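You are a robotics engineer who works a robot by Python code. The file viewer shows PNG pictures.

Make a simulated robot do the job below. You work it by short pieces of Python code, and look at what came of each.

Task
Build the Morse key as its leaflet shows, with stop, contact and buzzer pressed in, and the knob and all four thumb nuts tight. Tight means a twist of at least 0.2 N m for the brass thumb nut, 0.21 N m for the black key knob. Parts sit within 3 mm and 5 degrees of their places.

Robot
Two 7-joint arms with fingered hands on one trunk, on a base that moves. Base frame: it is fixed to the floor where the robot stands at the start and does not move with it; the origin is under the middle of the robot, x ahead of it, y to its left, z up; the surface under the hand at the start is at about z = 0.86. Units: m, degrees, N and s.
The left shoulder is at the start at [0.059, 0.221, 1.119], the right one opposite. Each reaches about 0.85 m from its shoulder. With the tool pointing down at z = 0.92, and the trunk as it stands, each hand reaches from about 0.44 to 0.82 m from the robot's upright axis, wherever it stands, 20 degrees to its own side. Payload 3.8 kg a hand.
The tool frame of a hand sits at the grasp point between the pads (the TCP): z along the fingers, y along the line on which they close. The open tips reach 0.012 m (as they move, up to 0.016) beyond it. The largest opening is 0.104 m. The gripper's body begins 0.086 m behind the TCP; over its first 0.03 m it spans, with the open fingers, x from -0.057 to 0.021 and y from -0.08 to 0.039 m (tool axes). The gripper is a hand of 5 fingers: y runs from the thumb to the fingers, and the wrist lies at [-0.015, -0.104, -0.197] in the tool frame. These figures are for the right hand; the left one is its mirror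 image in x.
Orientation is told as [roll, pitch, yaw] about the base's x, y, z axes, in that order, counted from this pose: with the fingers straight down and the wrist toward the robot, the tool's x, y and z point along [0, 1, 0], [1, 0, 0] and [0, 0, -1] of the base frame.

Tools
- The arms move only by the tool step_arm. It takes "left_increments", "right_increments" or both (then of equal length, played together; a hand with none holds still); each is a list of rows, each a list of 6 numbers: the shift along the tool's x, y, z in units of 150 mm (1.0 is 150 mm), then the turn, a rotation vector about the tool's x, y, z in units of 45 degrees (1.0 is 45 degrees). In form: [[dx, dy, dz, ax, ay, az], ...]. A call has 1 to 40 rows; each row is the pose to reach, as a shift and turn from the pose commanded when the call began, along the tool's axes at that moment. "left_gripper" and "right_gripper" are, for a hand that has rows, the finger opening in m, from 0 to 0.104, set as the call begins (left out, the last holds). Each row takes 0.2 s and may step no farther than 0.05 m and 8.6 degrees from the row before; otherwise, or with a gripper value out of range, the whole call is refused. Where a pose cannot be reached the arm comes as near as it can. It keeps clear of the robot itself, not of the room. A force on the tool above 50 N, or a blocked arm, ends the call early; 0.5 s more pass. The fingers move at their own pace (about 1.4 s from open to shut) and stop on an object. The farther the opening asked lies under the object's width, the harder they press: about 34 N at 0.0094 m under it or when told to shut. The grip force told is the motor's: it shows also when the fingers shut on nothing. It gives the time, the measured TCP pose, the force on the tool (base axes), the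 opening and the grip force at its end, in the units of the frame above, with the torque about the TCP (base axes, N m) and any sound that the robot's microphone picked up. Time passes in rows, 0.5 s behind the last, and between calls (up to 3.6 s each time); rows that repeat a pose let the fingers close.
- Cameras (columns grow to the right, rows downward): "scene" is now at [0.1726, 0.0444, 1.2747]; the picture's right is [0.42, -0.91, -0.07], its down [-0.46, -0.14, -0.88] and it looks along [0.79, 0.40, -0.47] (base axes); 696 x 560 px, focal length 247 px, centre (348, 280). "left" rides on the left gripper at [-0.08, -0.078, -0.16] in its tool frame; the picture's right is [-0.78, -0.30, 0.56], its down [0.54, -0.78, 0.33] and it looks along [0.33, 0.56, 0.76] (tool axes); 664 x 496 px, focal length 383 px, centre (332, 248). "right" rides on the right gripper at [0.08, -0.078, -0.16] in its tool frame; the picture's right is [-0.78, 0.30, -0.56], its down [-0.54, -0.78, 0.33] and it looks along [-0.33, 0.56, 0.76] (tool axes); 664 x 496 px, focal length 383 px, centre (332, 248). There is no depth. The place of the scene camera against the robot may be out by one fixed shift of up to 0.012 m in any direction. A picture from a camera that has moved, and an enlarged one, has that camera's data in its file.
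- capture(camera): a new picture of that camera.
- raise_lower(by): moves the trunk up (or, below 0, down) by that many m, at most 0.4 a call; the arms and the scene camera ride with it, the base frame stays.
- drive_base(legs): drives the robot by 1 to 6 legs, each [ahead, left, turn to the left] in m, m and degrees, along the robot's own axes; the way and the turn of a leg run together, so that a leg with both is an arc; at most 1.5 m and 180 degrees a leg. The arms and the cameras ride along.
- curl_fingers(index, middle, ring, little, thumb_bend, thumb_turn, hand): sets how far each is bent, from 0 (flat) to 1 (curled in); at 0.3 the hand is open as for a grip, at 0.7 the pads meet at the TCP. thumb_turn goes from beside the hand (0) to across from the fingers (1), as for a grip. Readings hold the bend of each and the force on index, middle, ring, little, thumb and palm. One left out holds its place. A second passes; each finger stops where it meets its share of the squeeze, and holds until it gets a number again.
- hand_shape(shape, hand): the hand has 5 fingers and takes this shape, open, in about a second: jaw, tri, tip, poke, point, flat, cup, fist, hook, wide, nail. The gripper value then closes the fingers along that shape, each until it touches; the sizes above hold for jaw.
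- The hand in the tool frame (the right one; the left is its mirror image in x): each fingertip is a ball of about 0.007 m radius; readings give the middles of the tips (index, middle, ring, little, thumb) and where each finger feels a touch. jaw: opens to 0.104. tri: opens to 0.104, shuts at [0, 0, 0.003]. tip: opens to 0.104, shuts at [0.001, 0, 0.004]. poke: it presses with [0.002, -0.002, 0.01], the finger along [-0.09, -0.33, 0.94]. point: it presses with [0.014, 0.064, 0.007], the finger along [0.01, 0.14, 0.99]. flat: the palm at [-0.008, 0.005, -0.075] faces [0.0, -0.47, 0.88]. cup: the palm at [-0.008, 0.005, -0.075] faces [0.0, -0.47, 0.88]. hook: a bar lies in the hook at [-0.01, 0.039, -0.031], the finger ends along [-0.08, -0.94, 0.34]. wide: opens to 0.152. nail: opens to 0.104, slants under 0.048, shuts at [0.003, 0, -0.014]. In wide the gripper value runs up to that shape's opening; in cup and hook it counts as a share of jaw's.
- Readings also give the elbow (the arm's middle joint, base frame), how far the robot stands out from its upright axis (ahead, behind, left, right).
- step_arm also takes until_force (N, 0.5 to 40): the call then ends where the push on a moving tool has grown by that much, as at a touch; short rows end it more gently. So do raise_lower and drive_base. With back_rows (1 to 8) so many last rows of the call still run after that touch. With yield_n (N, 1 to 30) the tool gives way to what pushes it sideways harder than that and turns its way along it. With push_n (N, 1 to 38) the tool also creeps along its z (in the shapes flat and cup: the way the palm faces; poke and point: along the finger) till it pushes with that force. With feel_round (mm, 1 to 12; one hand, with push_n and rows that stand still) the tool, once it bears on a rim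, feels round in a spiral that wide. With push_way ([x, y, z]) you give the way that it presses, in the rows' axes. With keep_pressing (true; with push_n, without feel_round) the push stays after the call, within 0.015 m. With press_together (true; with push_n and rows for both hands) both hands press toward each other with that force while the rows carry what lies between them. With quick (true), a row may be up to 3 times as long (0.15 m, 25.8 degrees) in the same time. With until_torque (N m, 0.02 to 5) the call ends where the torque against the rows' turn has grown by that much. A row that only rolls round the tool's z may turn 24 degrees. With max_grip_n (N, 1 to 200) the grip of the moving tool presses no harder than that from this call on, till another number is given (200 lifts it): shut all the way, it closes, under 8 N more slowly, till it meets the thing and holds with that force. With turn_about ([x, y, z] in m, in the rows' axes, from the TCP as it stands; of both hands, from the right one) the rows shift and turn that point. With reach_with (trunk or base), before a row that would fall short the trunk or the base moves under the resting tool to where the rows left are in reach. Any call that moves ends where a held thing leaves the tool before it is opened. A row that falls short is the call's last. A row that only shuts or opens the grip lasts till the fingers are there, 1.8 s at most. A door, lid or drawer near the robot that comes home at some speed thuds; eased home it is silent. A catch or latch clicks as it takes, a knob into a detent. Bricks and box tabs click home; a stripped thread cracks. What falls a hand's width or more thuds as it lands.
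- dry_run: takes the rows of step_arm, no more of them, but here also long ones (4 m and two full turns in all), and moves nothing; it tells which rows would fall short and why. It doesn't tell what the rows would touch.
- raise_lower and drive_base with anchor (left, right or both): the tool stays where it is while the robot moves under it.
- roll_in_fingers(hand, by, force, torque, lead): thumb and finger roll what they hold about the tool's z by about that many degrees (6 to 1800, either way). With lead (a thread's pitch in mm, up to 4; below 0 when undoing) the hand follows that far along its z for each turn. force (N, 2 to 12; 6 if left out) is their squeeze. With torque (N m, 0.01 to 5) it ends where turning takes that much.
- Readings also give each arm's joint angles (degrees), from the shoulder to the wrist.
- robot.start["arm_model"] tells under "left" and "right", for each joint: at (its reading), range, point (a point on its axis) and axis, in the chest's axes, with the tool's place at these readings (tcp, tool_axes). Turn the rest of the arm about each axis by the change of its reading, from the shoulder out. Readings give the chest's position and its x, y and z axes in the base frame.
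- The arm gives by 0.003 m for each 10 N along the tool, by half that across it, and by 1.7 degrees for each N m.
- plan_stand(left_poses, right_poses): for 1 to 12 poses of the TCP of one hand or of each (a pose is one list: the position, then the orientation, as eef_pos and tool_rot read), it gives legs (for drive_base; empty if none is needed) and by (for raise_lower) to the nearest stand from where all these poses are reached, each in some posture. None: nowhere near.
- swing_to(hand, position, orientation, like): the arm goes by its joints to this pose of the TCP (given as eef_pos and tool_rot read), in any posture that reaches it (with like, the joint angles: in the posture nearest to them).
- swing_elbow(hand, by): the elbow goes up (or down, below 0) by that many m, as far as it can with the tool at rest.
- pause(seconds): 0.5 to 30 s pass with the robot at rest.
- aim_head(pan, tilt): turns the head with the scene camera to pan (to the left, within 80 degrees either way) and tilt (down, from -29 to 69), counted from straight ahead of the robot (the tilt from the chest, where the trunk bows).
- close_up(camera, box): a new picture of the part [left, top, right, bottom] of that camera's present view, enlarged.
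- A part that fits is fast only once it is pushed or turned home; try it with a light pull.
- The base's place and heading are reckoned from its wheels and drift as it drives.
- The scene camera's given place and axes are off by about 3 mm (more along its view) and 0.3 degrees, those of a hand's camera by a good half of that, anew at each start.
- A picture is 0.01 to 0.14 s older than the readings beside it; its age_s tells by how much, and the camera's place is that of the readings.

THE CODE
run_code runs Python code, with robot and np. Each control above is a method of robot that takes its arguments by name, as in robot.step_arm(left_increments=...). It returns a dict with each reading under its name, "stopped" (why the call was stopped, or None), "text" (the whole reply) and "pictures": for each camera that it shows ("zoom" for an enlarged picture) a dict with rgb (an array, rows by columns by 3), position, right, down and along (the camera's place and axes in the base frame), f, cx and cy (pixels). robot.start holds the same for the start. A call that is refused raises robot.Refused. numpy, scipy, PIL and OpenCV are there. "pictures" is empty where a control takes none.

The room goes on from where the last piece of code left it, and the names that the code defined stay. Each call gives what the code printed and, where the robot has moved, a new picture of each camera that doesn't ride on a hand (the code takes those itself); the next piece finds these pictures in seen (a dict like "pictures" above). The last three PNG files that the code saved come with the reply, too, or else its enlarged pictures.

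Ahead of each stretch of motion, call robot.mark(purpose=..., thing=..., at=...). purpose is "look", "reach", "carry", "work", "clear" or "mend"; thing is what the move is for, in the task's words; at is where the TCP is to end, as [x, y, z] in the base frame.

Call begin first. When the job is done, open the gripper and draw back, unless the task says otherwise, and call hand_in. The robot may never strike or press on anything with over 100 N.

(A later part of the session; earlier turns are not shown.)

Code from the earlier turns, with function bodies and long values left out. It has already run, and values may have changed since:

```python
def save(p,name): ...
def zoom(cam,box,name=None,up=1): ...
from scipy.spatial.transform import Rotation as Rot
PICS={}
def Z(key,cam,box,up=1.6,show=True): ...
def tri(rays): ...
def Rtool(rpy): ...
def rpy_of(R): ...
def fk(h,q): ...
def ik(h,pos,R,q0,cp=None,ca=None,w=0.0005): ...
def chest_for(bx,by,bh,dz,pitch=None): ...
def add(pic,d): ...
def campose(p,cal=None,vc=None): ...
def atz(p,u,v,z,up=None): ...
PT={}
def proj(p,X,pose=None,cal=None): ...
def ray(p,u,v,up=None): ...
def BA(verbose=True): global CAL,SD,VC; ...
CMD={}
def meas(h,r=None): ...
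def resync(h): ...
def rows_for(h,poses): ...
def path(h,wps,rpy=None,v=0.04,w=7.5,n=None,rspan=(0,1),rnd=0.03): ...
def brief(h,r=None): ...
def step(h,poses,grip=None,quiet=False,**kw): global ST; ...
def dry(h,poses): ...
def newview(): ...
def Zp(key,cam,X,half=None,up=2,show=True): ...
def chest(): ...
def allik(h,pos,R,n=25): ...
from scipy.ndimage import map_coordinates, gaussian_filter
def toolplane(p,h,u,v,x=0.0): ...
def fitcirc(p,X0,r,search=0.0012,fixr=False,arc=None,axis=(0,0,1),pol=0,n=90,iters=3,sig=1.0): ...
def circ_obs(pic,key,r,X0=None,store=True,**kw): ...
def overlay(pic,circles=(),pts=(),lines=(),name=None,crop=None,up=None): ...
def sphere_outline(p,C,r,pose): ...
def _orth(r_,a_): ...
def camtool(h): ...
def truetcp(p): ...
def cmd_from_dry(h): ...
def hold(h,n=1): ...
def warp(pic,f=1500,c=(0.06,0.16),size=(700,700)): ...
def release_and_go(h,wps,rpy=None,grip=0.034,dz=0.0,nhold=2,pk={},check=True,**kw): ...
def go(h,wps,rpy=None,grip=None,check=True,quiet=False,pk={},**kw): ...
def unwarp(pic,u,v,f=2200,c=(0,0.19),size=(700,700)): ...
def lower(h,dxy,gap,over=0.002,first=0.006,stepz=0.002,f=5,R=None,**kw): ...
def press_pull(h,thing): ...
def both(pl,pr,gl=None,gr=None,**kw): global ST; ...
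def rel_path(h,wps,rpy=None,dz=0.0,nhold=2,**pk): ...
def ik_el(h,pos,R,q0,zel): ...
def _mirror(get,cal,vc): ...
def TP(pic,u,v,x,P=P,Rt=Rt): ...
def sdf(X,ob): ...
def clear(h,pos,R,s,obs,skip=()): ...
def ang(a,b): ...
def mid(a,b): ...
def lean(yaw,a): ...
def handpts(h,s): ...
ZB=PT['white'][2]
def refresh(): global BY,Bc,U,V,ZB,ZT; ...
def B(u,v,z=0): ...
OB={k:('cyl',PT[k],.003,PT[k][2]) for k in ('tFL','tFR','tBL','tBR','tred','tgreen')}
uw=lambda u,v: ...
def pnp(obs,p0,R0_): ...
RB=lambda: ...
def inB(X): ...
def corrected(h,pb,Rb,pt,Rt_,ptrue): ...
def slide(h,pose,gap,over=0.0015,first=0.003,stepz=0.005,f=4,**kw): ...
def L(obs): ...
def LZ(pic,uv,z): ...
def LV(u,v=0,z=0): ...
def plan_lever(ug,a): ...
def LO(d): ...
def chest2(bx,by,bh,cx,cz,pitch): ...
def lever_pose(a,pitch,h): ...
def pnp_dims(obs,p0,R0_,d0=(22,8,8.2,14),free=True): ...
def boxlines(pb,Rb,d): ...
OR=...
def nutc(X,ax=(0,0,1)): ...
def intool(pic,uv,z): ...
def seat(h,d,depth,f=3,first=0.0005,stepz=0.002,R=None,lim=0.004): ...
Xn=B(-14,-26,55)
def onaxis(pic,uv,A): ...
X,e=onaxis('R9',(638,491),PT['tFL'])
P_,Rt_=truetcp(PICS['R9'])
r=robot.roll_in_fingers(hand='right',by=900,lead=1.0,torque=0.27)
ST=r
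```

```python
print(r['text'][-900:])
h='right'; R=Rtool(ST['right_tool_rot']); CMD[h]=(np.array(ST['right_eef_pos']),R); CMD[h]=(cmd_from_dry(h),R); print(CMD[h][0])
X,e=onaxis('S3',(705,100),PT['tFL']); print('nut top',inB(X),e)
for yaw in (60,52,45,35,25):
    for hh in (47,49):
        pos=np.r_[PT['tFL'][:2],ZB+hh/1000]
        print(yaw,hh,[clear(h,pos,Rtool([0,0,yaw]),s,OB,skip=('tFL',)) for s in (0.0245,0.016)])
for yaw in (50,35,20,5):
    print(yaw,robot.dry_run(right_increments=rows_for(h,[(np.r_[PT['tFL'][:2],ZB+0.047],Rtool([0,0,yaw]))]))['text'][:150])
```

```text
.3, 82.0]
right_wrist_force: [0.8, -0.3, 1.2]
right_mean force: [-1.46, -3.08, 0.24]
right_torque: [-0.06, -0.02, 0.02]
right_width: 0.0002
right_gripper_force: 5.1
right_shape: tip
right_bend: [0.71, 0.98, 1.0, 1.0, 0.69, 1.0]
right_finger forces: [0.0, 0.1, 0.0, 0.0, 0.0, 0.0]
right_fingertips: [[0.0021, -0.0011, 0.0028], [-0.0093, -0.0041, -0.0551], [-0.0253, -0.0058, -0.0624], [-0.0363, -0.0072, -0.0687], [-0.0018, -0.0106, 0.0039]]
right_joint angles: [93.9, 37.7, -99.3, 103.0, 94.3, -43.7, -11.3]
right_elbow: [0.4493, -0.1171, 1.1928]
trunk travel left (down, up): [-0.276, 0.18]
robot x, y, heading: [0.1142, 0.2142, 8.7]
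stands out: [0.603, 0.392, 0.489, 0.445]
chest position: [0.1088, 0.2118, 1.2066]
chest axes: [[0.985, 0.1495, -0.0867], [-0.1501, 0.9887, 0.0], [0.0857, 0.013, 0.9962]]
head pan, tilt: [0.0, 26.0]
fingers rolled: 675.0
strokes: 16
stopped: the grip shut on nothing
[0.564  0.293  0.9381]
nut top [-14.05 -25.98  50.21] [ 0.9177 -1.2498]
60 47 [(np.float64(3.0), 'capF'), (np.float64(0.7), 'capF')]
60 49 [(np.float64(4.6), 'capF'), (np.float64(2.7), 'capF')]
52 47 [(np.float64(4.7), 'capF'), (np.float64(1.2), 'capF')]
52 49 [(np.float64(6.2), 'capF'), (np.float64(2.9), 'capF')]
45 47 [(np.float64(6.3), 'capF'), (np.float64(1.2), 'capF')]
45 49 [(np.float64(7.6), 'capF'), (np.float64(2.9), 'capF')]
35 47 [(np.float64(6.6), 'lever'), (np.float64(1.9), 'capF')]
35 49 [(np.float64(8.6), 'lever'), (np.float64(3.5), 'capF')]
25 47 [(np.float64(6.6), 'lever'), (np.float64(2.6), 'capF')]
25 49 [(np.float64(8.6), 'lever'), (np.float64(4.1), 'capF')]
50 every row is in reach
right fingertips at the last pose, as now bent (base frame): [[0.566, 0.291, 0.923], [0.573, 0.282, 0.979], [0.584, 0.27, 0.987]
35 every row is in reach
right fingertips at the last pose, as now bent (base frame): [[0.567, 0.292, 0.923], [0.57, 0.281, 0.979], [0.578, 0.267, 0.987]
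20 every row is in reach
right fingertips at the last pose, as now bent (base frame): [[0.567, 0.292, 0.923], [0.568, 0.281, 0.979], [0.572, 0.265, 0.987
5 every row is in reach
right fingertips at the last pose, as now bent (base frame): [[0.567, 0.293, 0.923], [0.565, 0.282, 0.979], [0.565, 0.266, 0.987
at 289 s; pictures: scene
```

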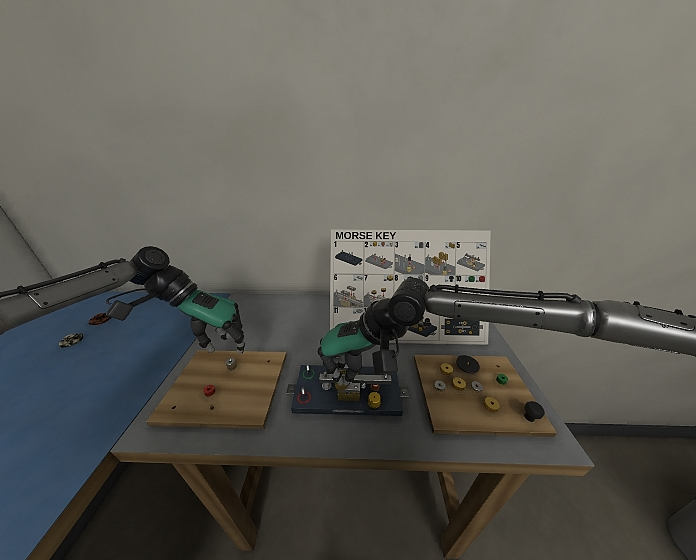

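```python
h='right'; c,R=CMD[h]
Rg=Rtool([0,0,50]); offR=np.array([0.001,0.0008,-0.0012])
g=np.r_[PT['tFL'][:2]-(Rg@[0,-0.0004,0])[:2],ZB+0.048]-offR
robot.mark(purpose="mend",thing="brass thumb nut",at=[float(x) for x in g])
top=np.r_[g[:2],c[2]+0.005]
pp=[(c+[0,0,0.004],R)]
sv=CMD[h]; CMD[h]=pp[-1]; pp+=path(h,[top],[0,0,50],n=6); CMD[h]=pp[-1]; pp+=path(h,[g],None,n=4); CMD[h]=sv
print(robot.dry_run(right_increments=rows_for(h,pp))['text'][:40])
r=step(h,pp,grip=0.034,max_grip_n=200)
p=Zp('S5','right',B(-40,-20,35),170)
```

```text
every row is in reach
right fingertips a
right t 292.3 pos [0.57, 0.2906, 0.9267] rot [0.0, 0.3, 49.9] F [-1.0, -0.8, -0.2] T [0.02, 0.01, 0.02] w 0.0327 g 0.1 ff [0.0, 0.1, 0.1, 0.0, 0.0, 0.0] stop: None
   index [0.0002, 0.0244, 0.0031] thumb [-0.0006, -0.0248, 0.0033] q [95.6, 36.9, -103.7, 112.0, 58.9, -49.1, 46.8]
   | right joints allow a turn about the tool's z of: [140.0, -190.0]
at 292 s; pictures: scene, S5.png
```

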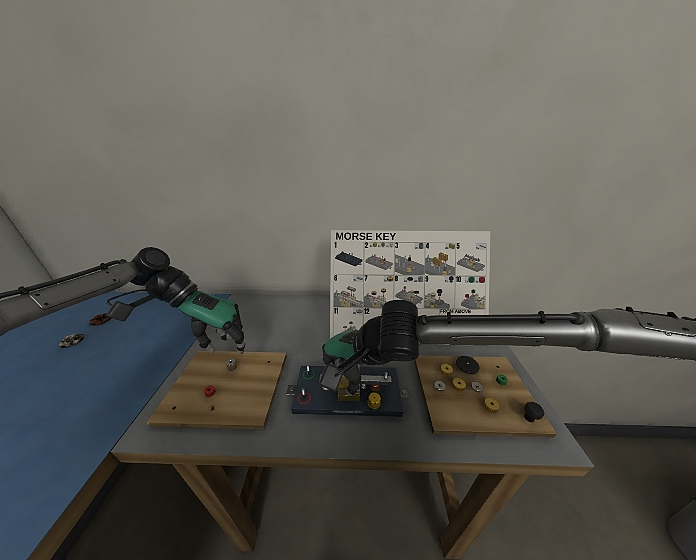

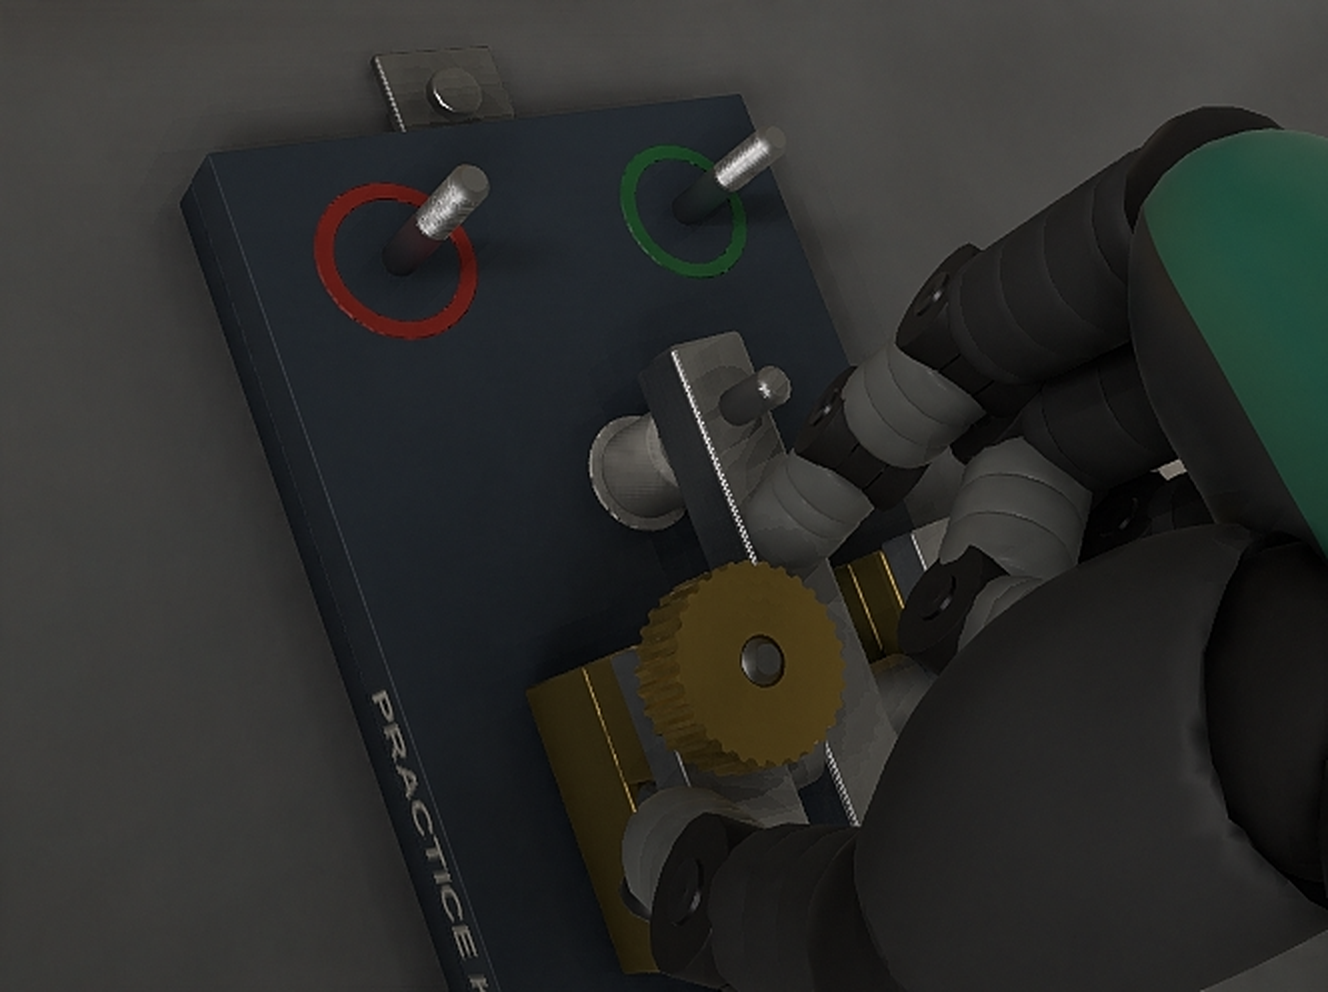

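```python
add('S5',dict(tred=(472,182),tgreen=(774,140),red=(396,261),green=(683,211),cFL=(209,155),cBL=(741,95),tFL=(765,659)))
BA(False); refresh()
P_,Rt_=truetcp(PICS['S5']); print('stud top in tool',Rt_.T@(PT['tFL']-P_),'off',P_-CMD['right'][0],inB(P_),rpy_of(Rt_))
```

```text
stud top in tool [ 0.0006 -0.0008 -0.001 ] off [0.0017 0.0007 0.0004] [-14.16 -24.99  49.56] [-0.0561  0.2838 49.8961]
at 292 s; pictures: none, as the robot has not moved
```

```python
h='right'; c,R=CMD[h]
c=c+R@[0.0006,-0.0003,0.0014]
r=step(h,[(c,R)],quiet=True)
r=step(h,hold(h),grip=0.010,max_grip_n=30)
robot.mark(purpose="work",thing="brass thumb nut",at=[float(x) for x in c])
def turn(h,deg,rate=2.0,tq=0.3,nhold=0):
    c,R=CMD[h]; n=int(np.ceil(abs(deg)/rate))
    pp=[(c,R@Rot.from_rotvec([0,0,np.radians(deg*(i+1)/n)]).as_matrix()) for i in range(n)]; pp+=[pp[-1]]*nhold
    r=step(h,pp,until_torque=tq)
    if r['stopped']: CMD[h]=(c,Rtool([*rpy_of(R)[:2],r[h+'_tool_rot'][2]]))
    return r
r=turn(h,10,2.0,0.3)
p=Zp('S6','left',Xn,None)
```

```text
right t 294.1 pos [0.5681, 0.2915, 0.9257] rot [0.0, 0.2, 49.9] F [0.7, 1.7, 0.0] T [-0.01, -0.02, 0.04] w 0.019 g 30.6 ff [28.4, 0.0, 0.1, 0.0, 27.1, 0.1] stop: None
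   index [0.0003, 0.017, 0.0044] thumb [-0.0005, -0.0159, 0.0023] q [95.4, 36.9, -103.7, 112.2, 58.4, -49.0, 47.1]
   | left_mean force: [-0.01, -0.12, -0.07]
   | right_mean force: [0.64, 0.47, 0.02]
   | right_touch: [[0.0009, 0.0126, 0.0046], -, -, -, [0.0005, -0.0127, 0.0023]]
   | right joints allow a turn about the tool's z of: [140.0, -190.0]
right t 295.5 pos [0.567, 0.2914, 0.9266] rot [0.3, 0.1, 40.2] F [-1.1, 3.0, 0.1] T [0.05, 0.01, 0.08] w 0.0186 g 30.2 ff [29.2, 0.0, 0.0, 0.0, 27.5, 0.0] stop: None
   index [0.0009, 0.0165, 0.0043] thumb [-0.0026, -0.0161, 0.0021] q [95.9, 35.5, -103.8, 114.0, 52.7, -55.1, 61.1]
   | right_touch: [[0.0003, 0.0129, 0.0038], -, -, -, [-0.0013, -0.0123, 0.0019]]
   | right joints allow a turn about the tool's z of: [130.0, -200.0]
at 296 s; pictures: scene, S6.png
```

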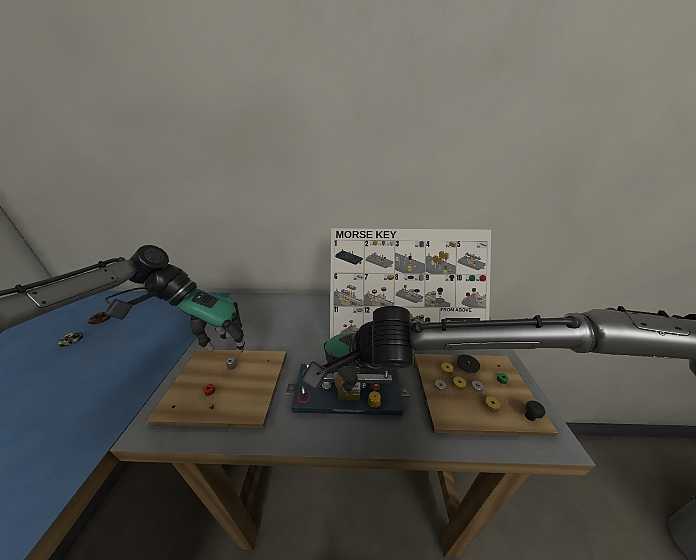

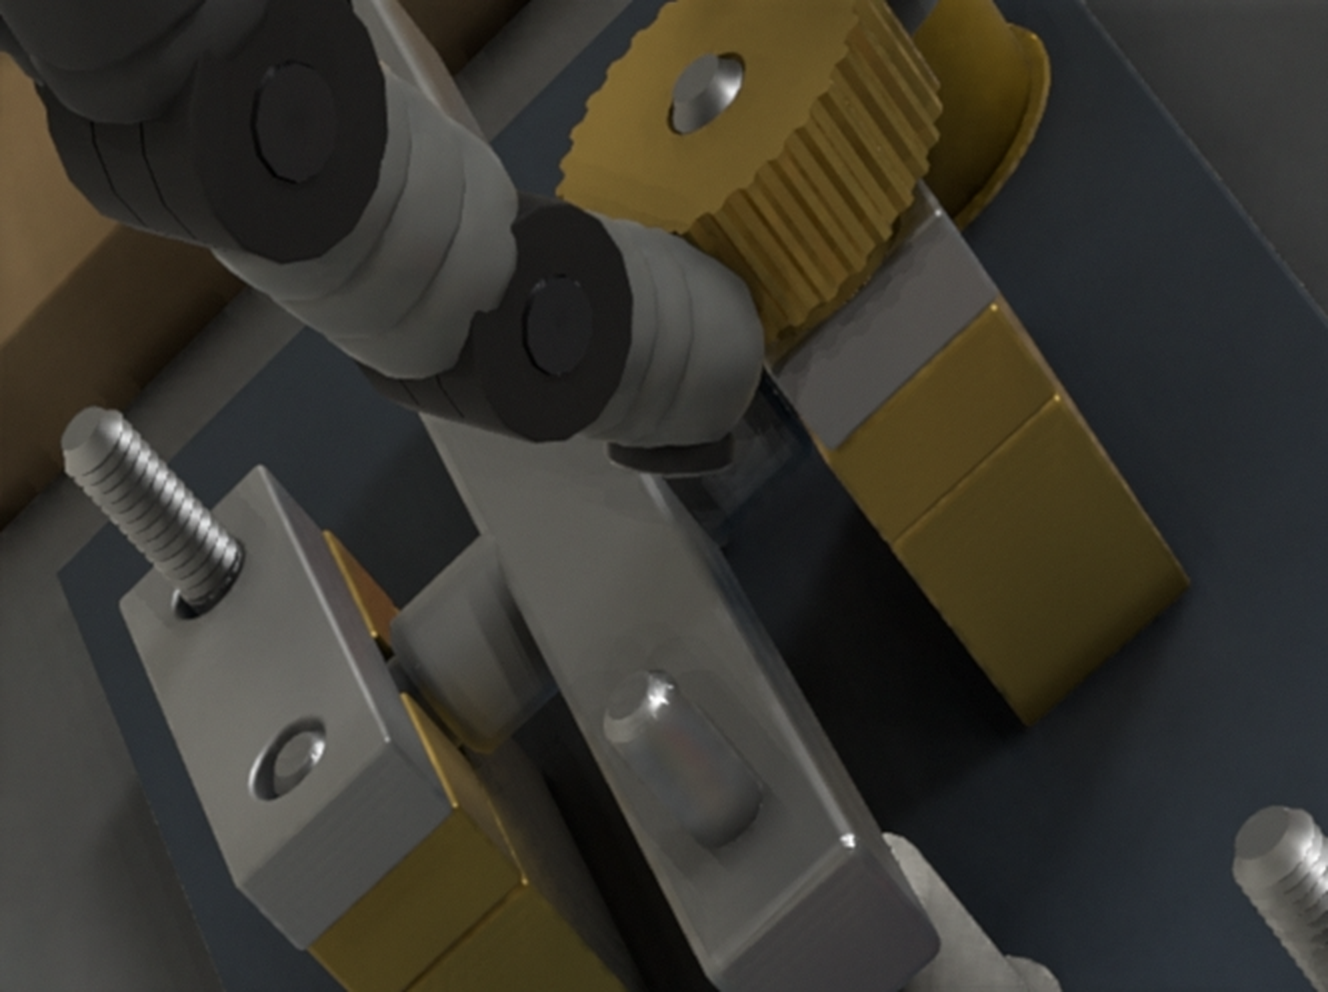

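```python
r=turn(h,16,2.0,0.2)
p=Zp('S7','left',Xn,None)
```

```text
right t 297.9 pos [0.5667, 0.2912, 0.9256] rot [0.0, 0.1, 24.6] F [0.4, 2.6, 0.7] T [0.01, -0.04, 0.19] w 0.0186 g 30.2 ff [30.6, 0.0, 0.0, 0.0, 28.5, 0.0] stop: None
   index [0.0009, 0.0165, 0.0043] thumb [-0.0013, -0.0167, 0.0026] q [94.2, 31.8, -102.0, 114.6, 47.2, -67.7, 78.5]
   | right_touch: [[-0.0002, 0.0147, 0.0039], -, -, -, [0.0008, -0.0115, 0.0013]]
   | right joints allow a turn about the tool's z of: [120.0, -210.0]
at 298 s; pictures: scene, S7.png
```

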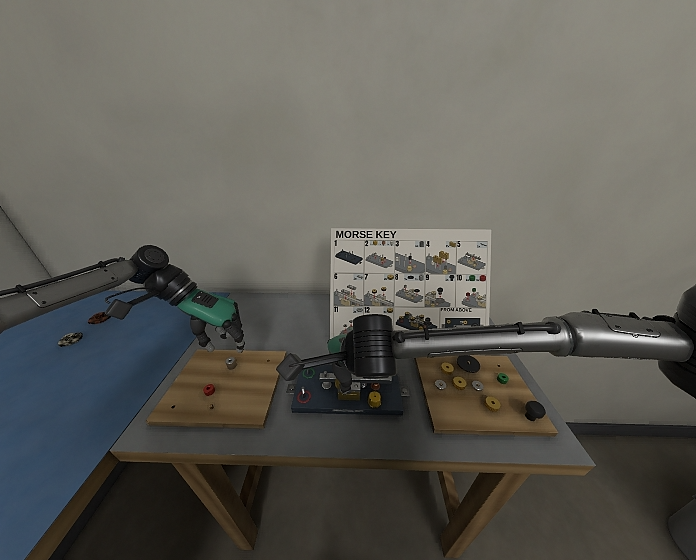

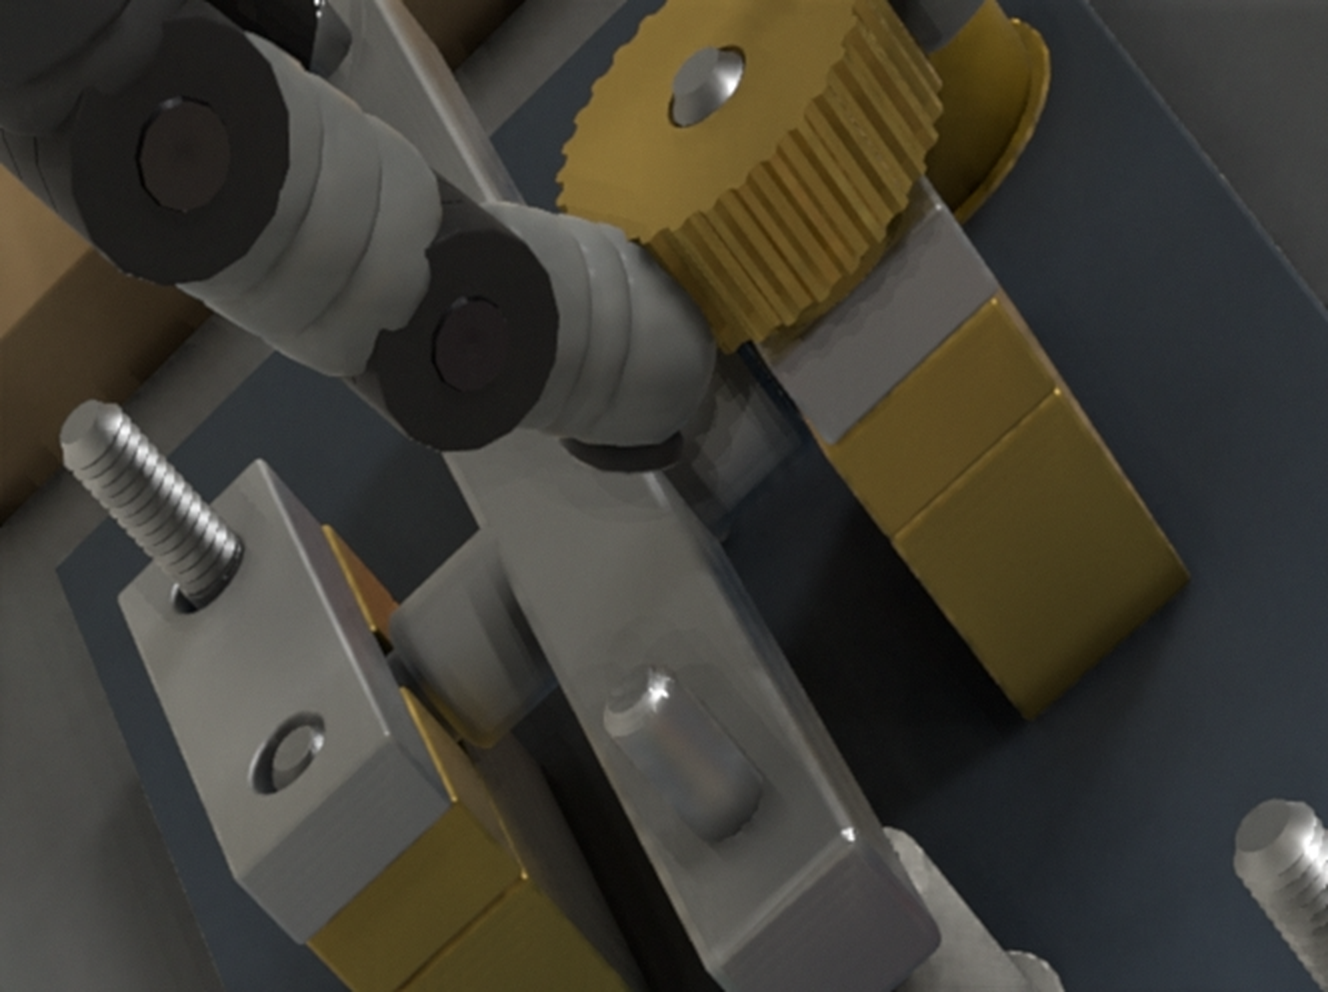

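```python
r=turn(h,14,2.0,0.12)
p=Zp('S8','left',Xn,None)
```

```text
right t 299.9 pos [0.5668, 0.291, 0.9257] rot [0.0, -0.3, 10.6] F [2.0, 3.3, 0.7] T [0.04, 0.0, 0.32] w 0.0186 g 29.4 ff [31.6, 0.0, 0.0, 0.1, 29.2, 0.0] stop: None
   index [0.0009, 0.0165, 0.0043] thumb [-0.0003, -0.0147, 0.0024] q [92.5, 27.4, -101.2, 113.0, 45.2, -78.3, 91.9]
   | right_touch: [[-0.0003, 0.0131, 0.0039], -, -, -, [0.001, -0.0122, 0.0018]]
   | right joints allow a turn about the tool's z of: [100.0, -230.0]
at 300 s; pictures: scene, S8.png
```

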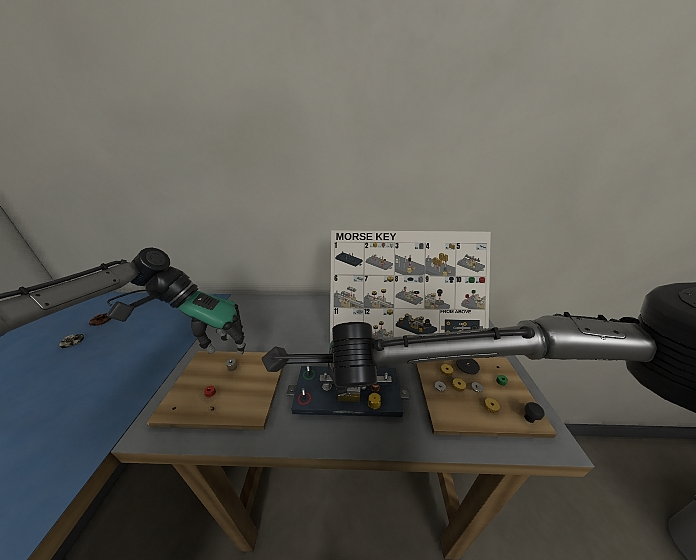

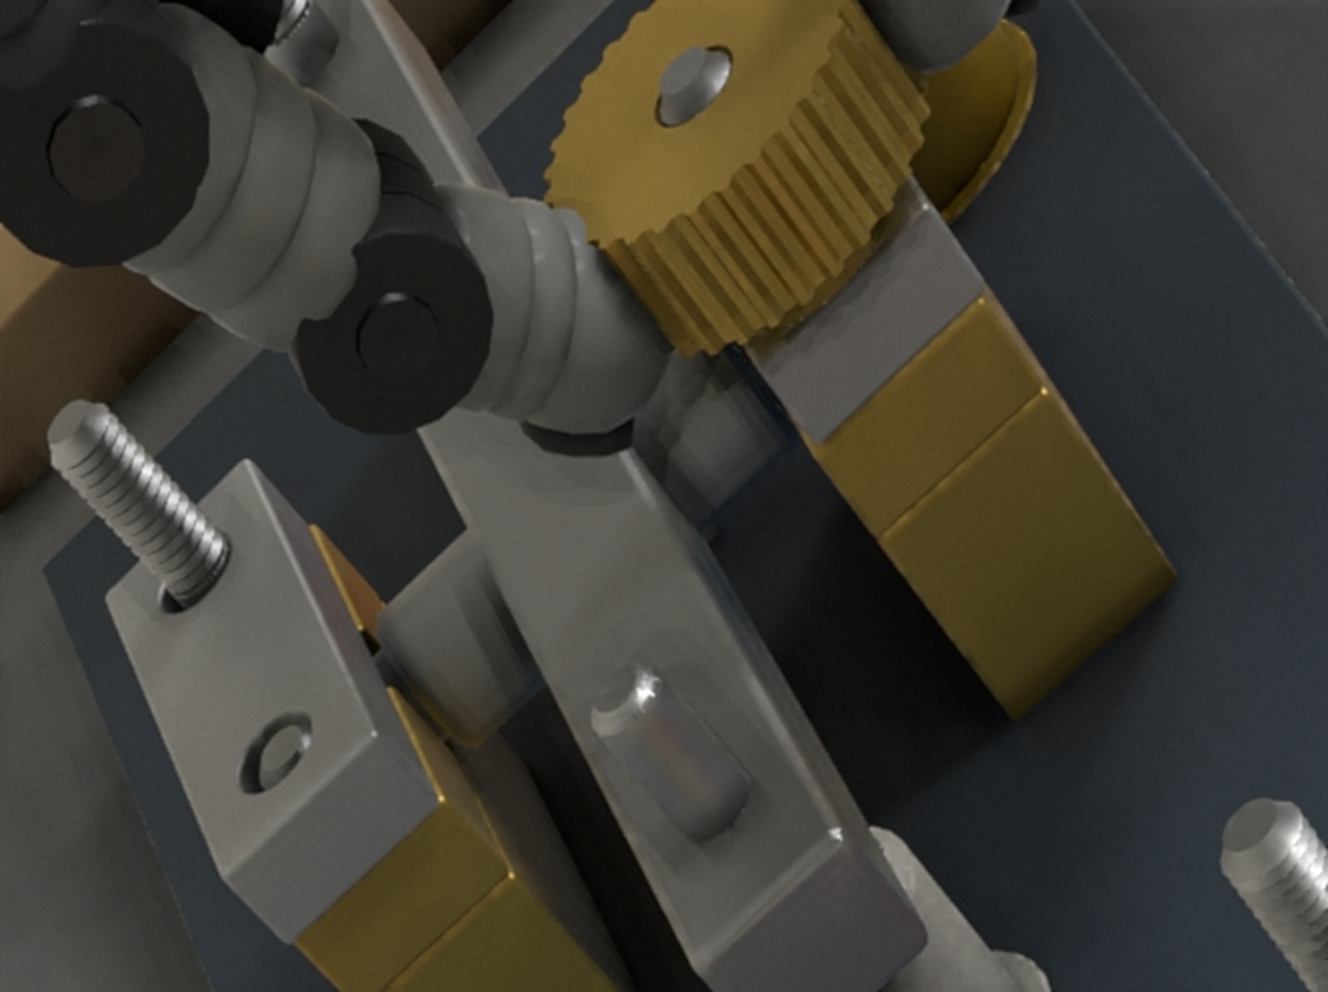

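```python
OB['nutF']=('cyl',PT['tFL'],0.013,ZB+0.0502)
OR.pop('nutC',None)
for k in ('nutD','nutA'):
    print(k,[(y,clear('right',np.r_[PT[k][:2],0.8875],Rtool([0,0,y]),0.0245,OR,skip=(k,))) for y in (50,60,70,80,90,100,110)])
```

```text
nutD [(50, (np.float64(5.2), 'wash2')), (60, (np.float64(9.0), 'knob')), (70, (np.float64(5.0), 'knob')), (80, (np.float64(3.1), 'knob')), (90, (np.float64(3.8), 'knob')), (100, (np.float64(7.0), 'knob')), (110, (np.float64(11.8), 'knob'))]
nutA [(50, (np.float64(-2.4), 'nutB')), (60, (np.float64(1.7), 'nutB')), (70, (np.float64(5.7), 'disc')), (80, (np.float64(1.5), 'disc')), (90, (np.float64(-1.8), 'disc')), (100, (np.float64(-4.2), 'disc')), (110, (np.float64(-5.2), 'disc'))]
at 300 s; pictures: none, as the robot has not moved
```

```python
h='right'; c,R=CMD[h]
Rg=Rtool([0,0,60]); g=np.r_[PT['nutD'][:2]-(Rg@[0,-0.0005,0])[:2]-[0.0005,0.0],0.8884]
robot.mark(purpose="reach",thing="brass thumb nut",at=[float(x) for x in g])
pp=rel_path(h,[c+[0,0,0.048],np.r_[g[:2],0.972],g+[0,0,0.012]],[0,0,60],nhold=2,v=0.042,rspan=(0.08,0.75),rnd=0.025)
pp+=[(g+[0,0,0.006],Rg),(g+[0,0,0.002],Rg),(g,Rg)]
print([np.round(p_[0],3).tolist() for p_ in pp])
t=robot.dry_run(right_increments=rows_for(h,pp))['text']; print(t[:40],len(pp))
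```

```text
[[0.567, 0.29, 0.926], [0.567, 0.29, 0.926], [0.567, 0.29, 0.93], [0.567, 0.29, 0.943], [0.567, 0.287, 0.963], [0.57, 0.262, 0.974], [0.573, 0.225, 0.973], [0.576, 0.187, 0.973], [0.579, 0.149, 0.973], [0.583, 0.111, 0.973], [0.586, 0.073, 0.973], [0.589, 0.035, 0.972], [0.592, -0.0, 0.966], [0.593, -0.007, 0.938], [0.593, -0.007, 0.917], [0.593, -0.007, 0.905], [0.593, -0.007, 0.9], [0.593, -0.007, 0.894], [0.593, -0.007, 0.89], [0.593, -0.007, 0.888]]
every row is in reach
right fingertips a 20
at 300 s; pictures: scene
```

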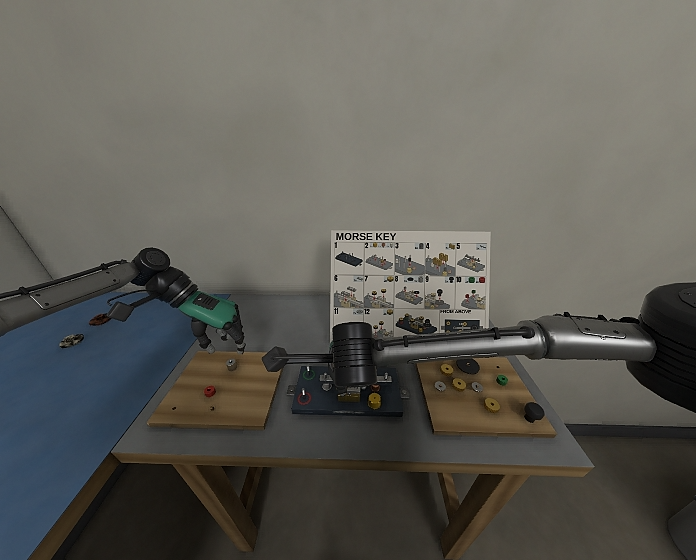

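```python
r=step(h,pp,grip=0.034,max_grip_n=10)
p=Zp('T1','right',PT['nutD'],120)
```

```text
right t 305.1 pos [0.5914, -0.0073, 0.8915] rot [0.1, 0.0, 59.9] F [0.2, -0.1, 0.0] T [-0.02, -0.03, 0.01] w 0.0358 g 0.1 ff [0.0, 0.1, 0.0, 0.1, 0.1, 0.1] stop: None
   index [-0.0002, 0.0251, 0.0042] thumb [0.0002, -0.0243, 0.0025] q [89.7, 82.5, -103.7, 110.5, 103.3, -39.5, -34.1]
   | right joints allow a turn about the tool's z of: [170.0, -160.0]
at 305 s; pictures: scene, T1.png
```

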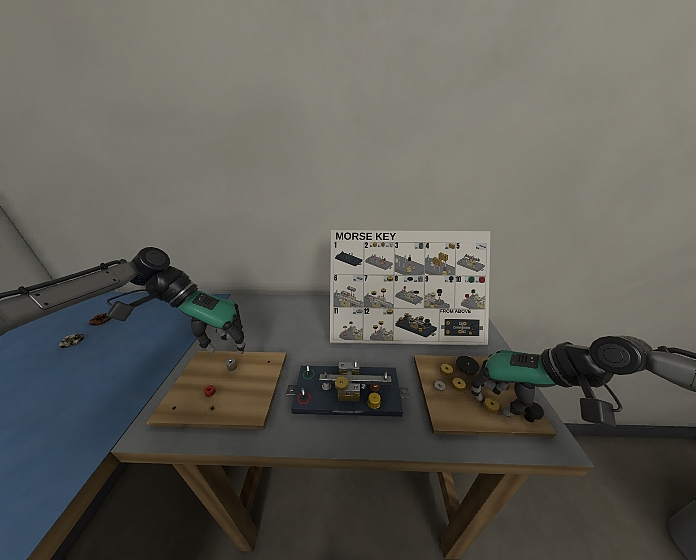

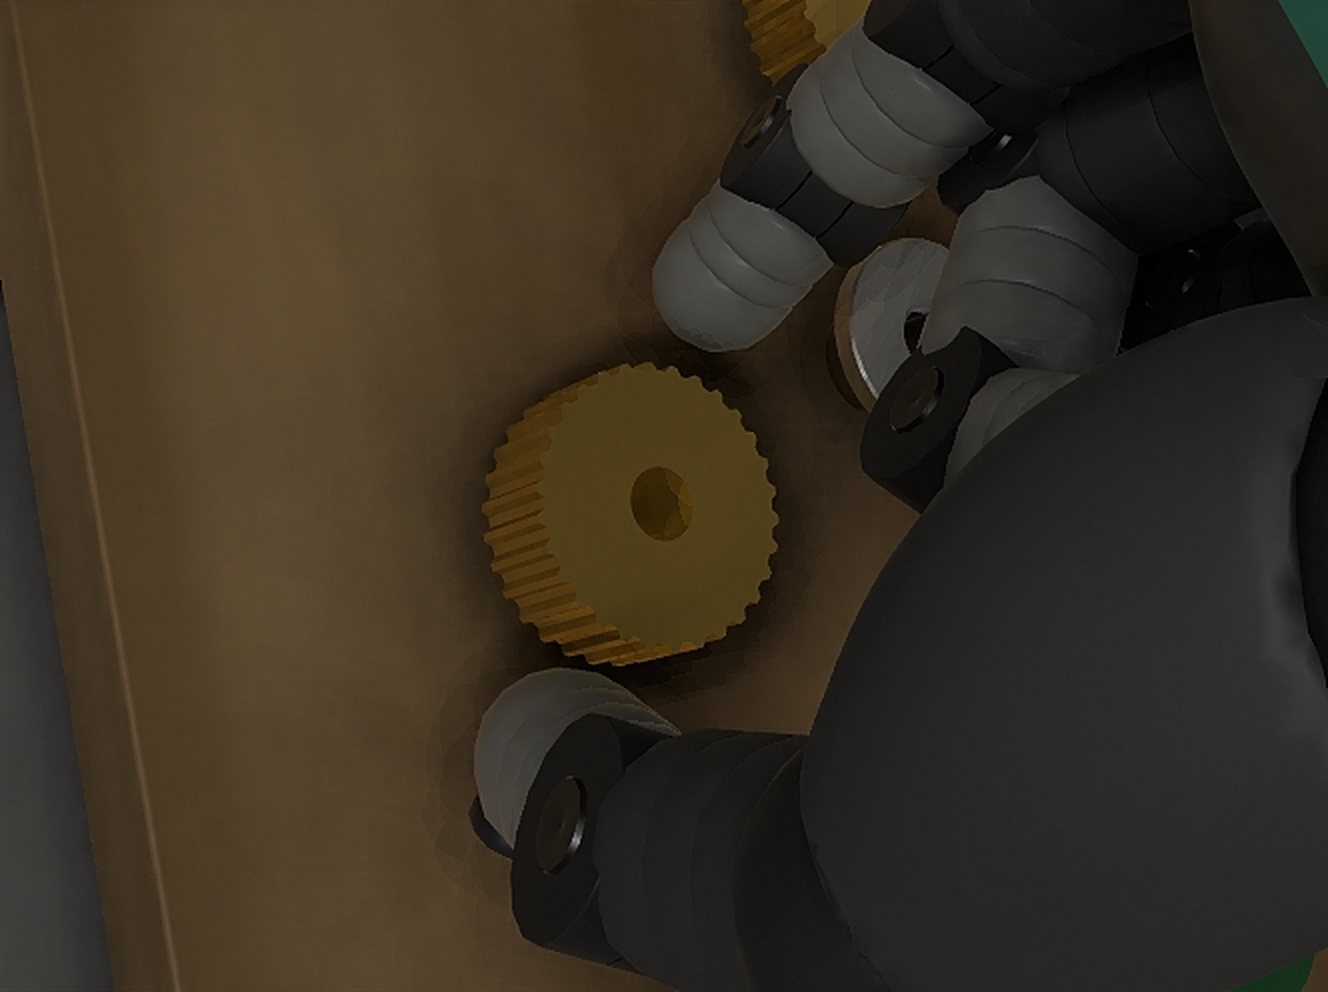

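```python
def toolray(pic,uv,z):
    """point of the picture's ray at tool depth z, in the tool frame"""
    return intool(pic,uv,z)[1]
def knurl_r(pic,uv,z,arcs):
    p=PICS[pic]; X=intool(pic,uv,z)[0]; pose=campose(p)
    if '_g' not in p: p['_g']=gaussian_filter(np.sqrt(p['rgb'].astype(float)),(1,1,0))
    G=p['_g']; th=np.radians(np.concatenate([np.arange(a,b,0.5) for a,b in arcs])); s=np.linspace(0.0115,0.0142,55)
    D=np.c_[np.cos(th),np.sin(th),0*th]; u=proj(p,X+D[:,None,:]*s[None,:,None],pose)-0.5
    V_=np.stack([map_coordinates(G[...,c],[u[...,1],u[...,0]],order=1) for c in range(3)],-1); m=np.linalg.norm(np.gradient(V_,axis=1),axis=-1)
    return s[m.argmax(1)]
for pic,uv,yaw in (('Q2',(675,501),85),('T1',(661,503),60)):
    rr=knurl_r(pic,uv,0.0012,[(yaw-150,yaw+25)]); print(pic,toolray(pic,uv,0.0012),np.mean(rr),np.median(rr),np.percentile(rr,[20,80]))
add('T1',dict(nutD=(661,503))); BA(False); refresh()
P_,Rt_=truetcp(PICS['T1']); print('nut in tool',Rt_.T@(PT['nutD']-P_),'off',P_-CMD['right'][0])
```

```text
Q2 [ 0.0002 -0.0011  0.0012] 0.01287557142857143 0.01295 [0.0126 0.0132]
T1 [ 0.0002 -0.0018  0.0012] 0.01281357142857143 0.01285 [0.0125 0.0131]
nut in tool [-0.0003 -0.0013  0.0022] off [0.0006 0.0008 0.0016]
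at 305 s; pictures: none, as the robot has not moved
```

```python
h='right'; c,R=CMD[h]
r=step(h,[(c+R@[0,-0.0007,0.0018],R)],quiet=True); print(r['right_finger forces'],r['right_wrist_force'])
p=Zp('T2','right',PT['nutD'],110,show=False)
r=step(h,hold(h),grip=0.012,max_grip_n=10)
c,R=CMD[h]
R3=Rtool([0,0,60])
hov=np.r_[PT['tBR'][:2]-(R3@[0,-0.0007,0])[:2]-offR[:2],0.9485]
robot.mark(purpose="carry",thing="brass thumb nut",at=[float(x) for x in hov-[0,0,0.015]])
pp=[(c+[0,0,0.004],R),(c+[0,0,0.012],R)]
sv=CMD[h]; CMD[h]=pp[-1]
pp+=path(h,[c+[0,0,0.075],hov+[0,-0.025,0.015],hov],[0,0,60],v=0.04,rspan=(0.12,0.92)); CMD[h]=sv
t=robot.dry_run(right_increments=rows_for(h,pp))['text']; print(t[:30],len(pp))
if t.startswith('every row') and r['right_width']>0.015:
    r=step(h,pp)
    Xn=B(14,26,55)
    p=Zp('T3','right',B(0,10,40),170); p=Zp('T4','scene',Xn,None); p=Zp('T5','left',Xn,None)
```

```text
[0.0, 0.1, 0.1, 0.1, 0.0, 0.0] [-0.3, -0.4, 0.5]
right t 306.8 pos [0.5918, -0.0078, 0.8887] rot [0.1, 0.0, 59.9] F [0.3, 0.0, -0.1] T [0.01, -0.01, 0.0] w 0.0243 g 10.1 ff [7.6, 0.0, 0.1, 0.0, 7.6, 0.0] stop: None
   index [0.0007, 0.0169, 0.0024] thumb [0.0002, -0.0185, 0.0028] q [89.3, 82.5, -103.7, 110.4, 103.4, -39.2, -34.5]
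   | left_mean force: [-0.18, -0.17, -0.12]
   | right_mean force: [0.35, -0.2, -0.16]
   | right_touch: [[0.0009, 0.0114, 0.0036], -, -, -, [-0.0008, -0.0132, 0.0023]]
   | right joints allow a turn about the tool's z of: [170.0, -160.0]
every row is in reach
right fi 14
right t 310.0 pos [0.6218, 0.2692, 0.9484] rot [0.1, 0.2, 59.8] F [-0.2, -0.5, -0.4] T [0.0, 0.06, 0.0] w 0.0231 g 10.1 ff [8.0, 0.0, 0.1, 0.0, 8.1, 0.0] stop: None
   index [0.0007, 0.0169, 0.0024] thumb [0.0005, -0.0179, 0.0037] q [97.7, 38.7, -102.3, 100.8, 81.0, -43.2, 15.2]
   | right_touch: [[0.0017, 0.0117, 0.0028], -, -, -, [0.0004, -0.0128, 0.0031]]
   | right joints allow a turn about the tool's z of: [180.0, -120.0]
at 310 s; pictures: scene, T3.png, T4.png, T5.png
```

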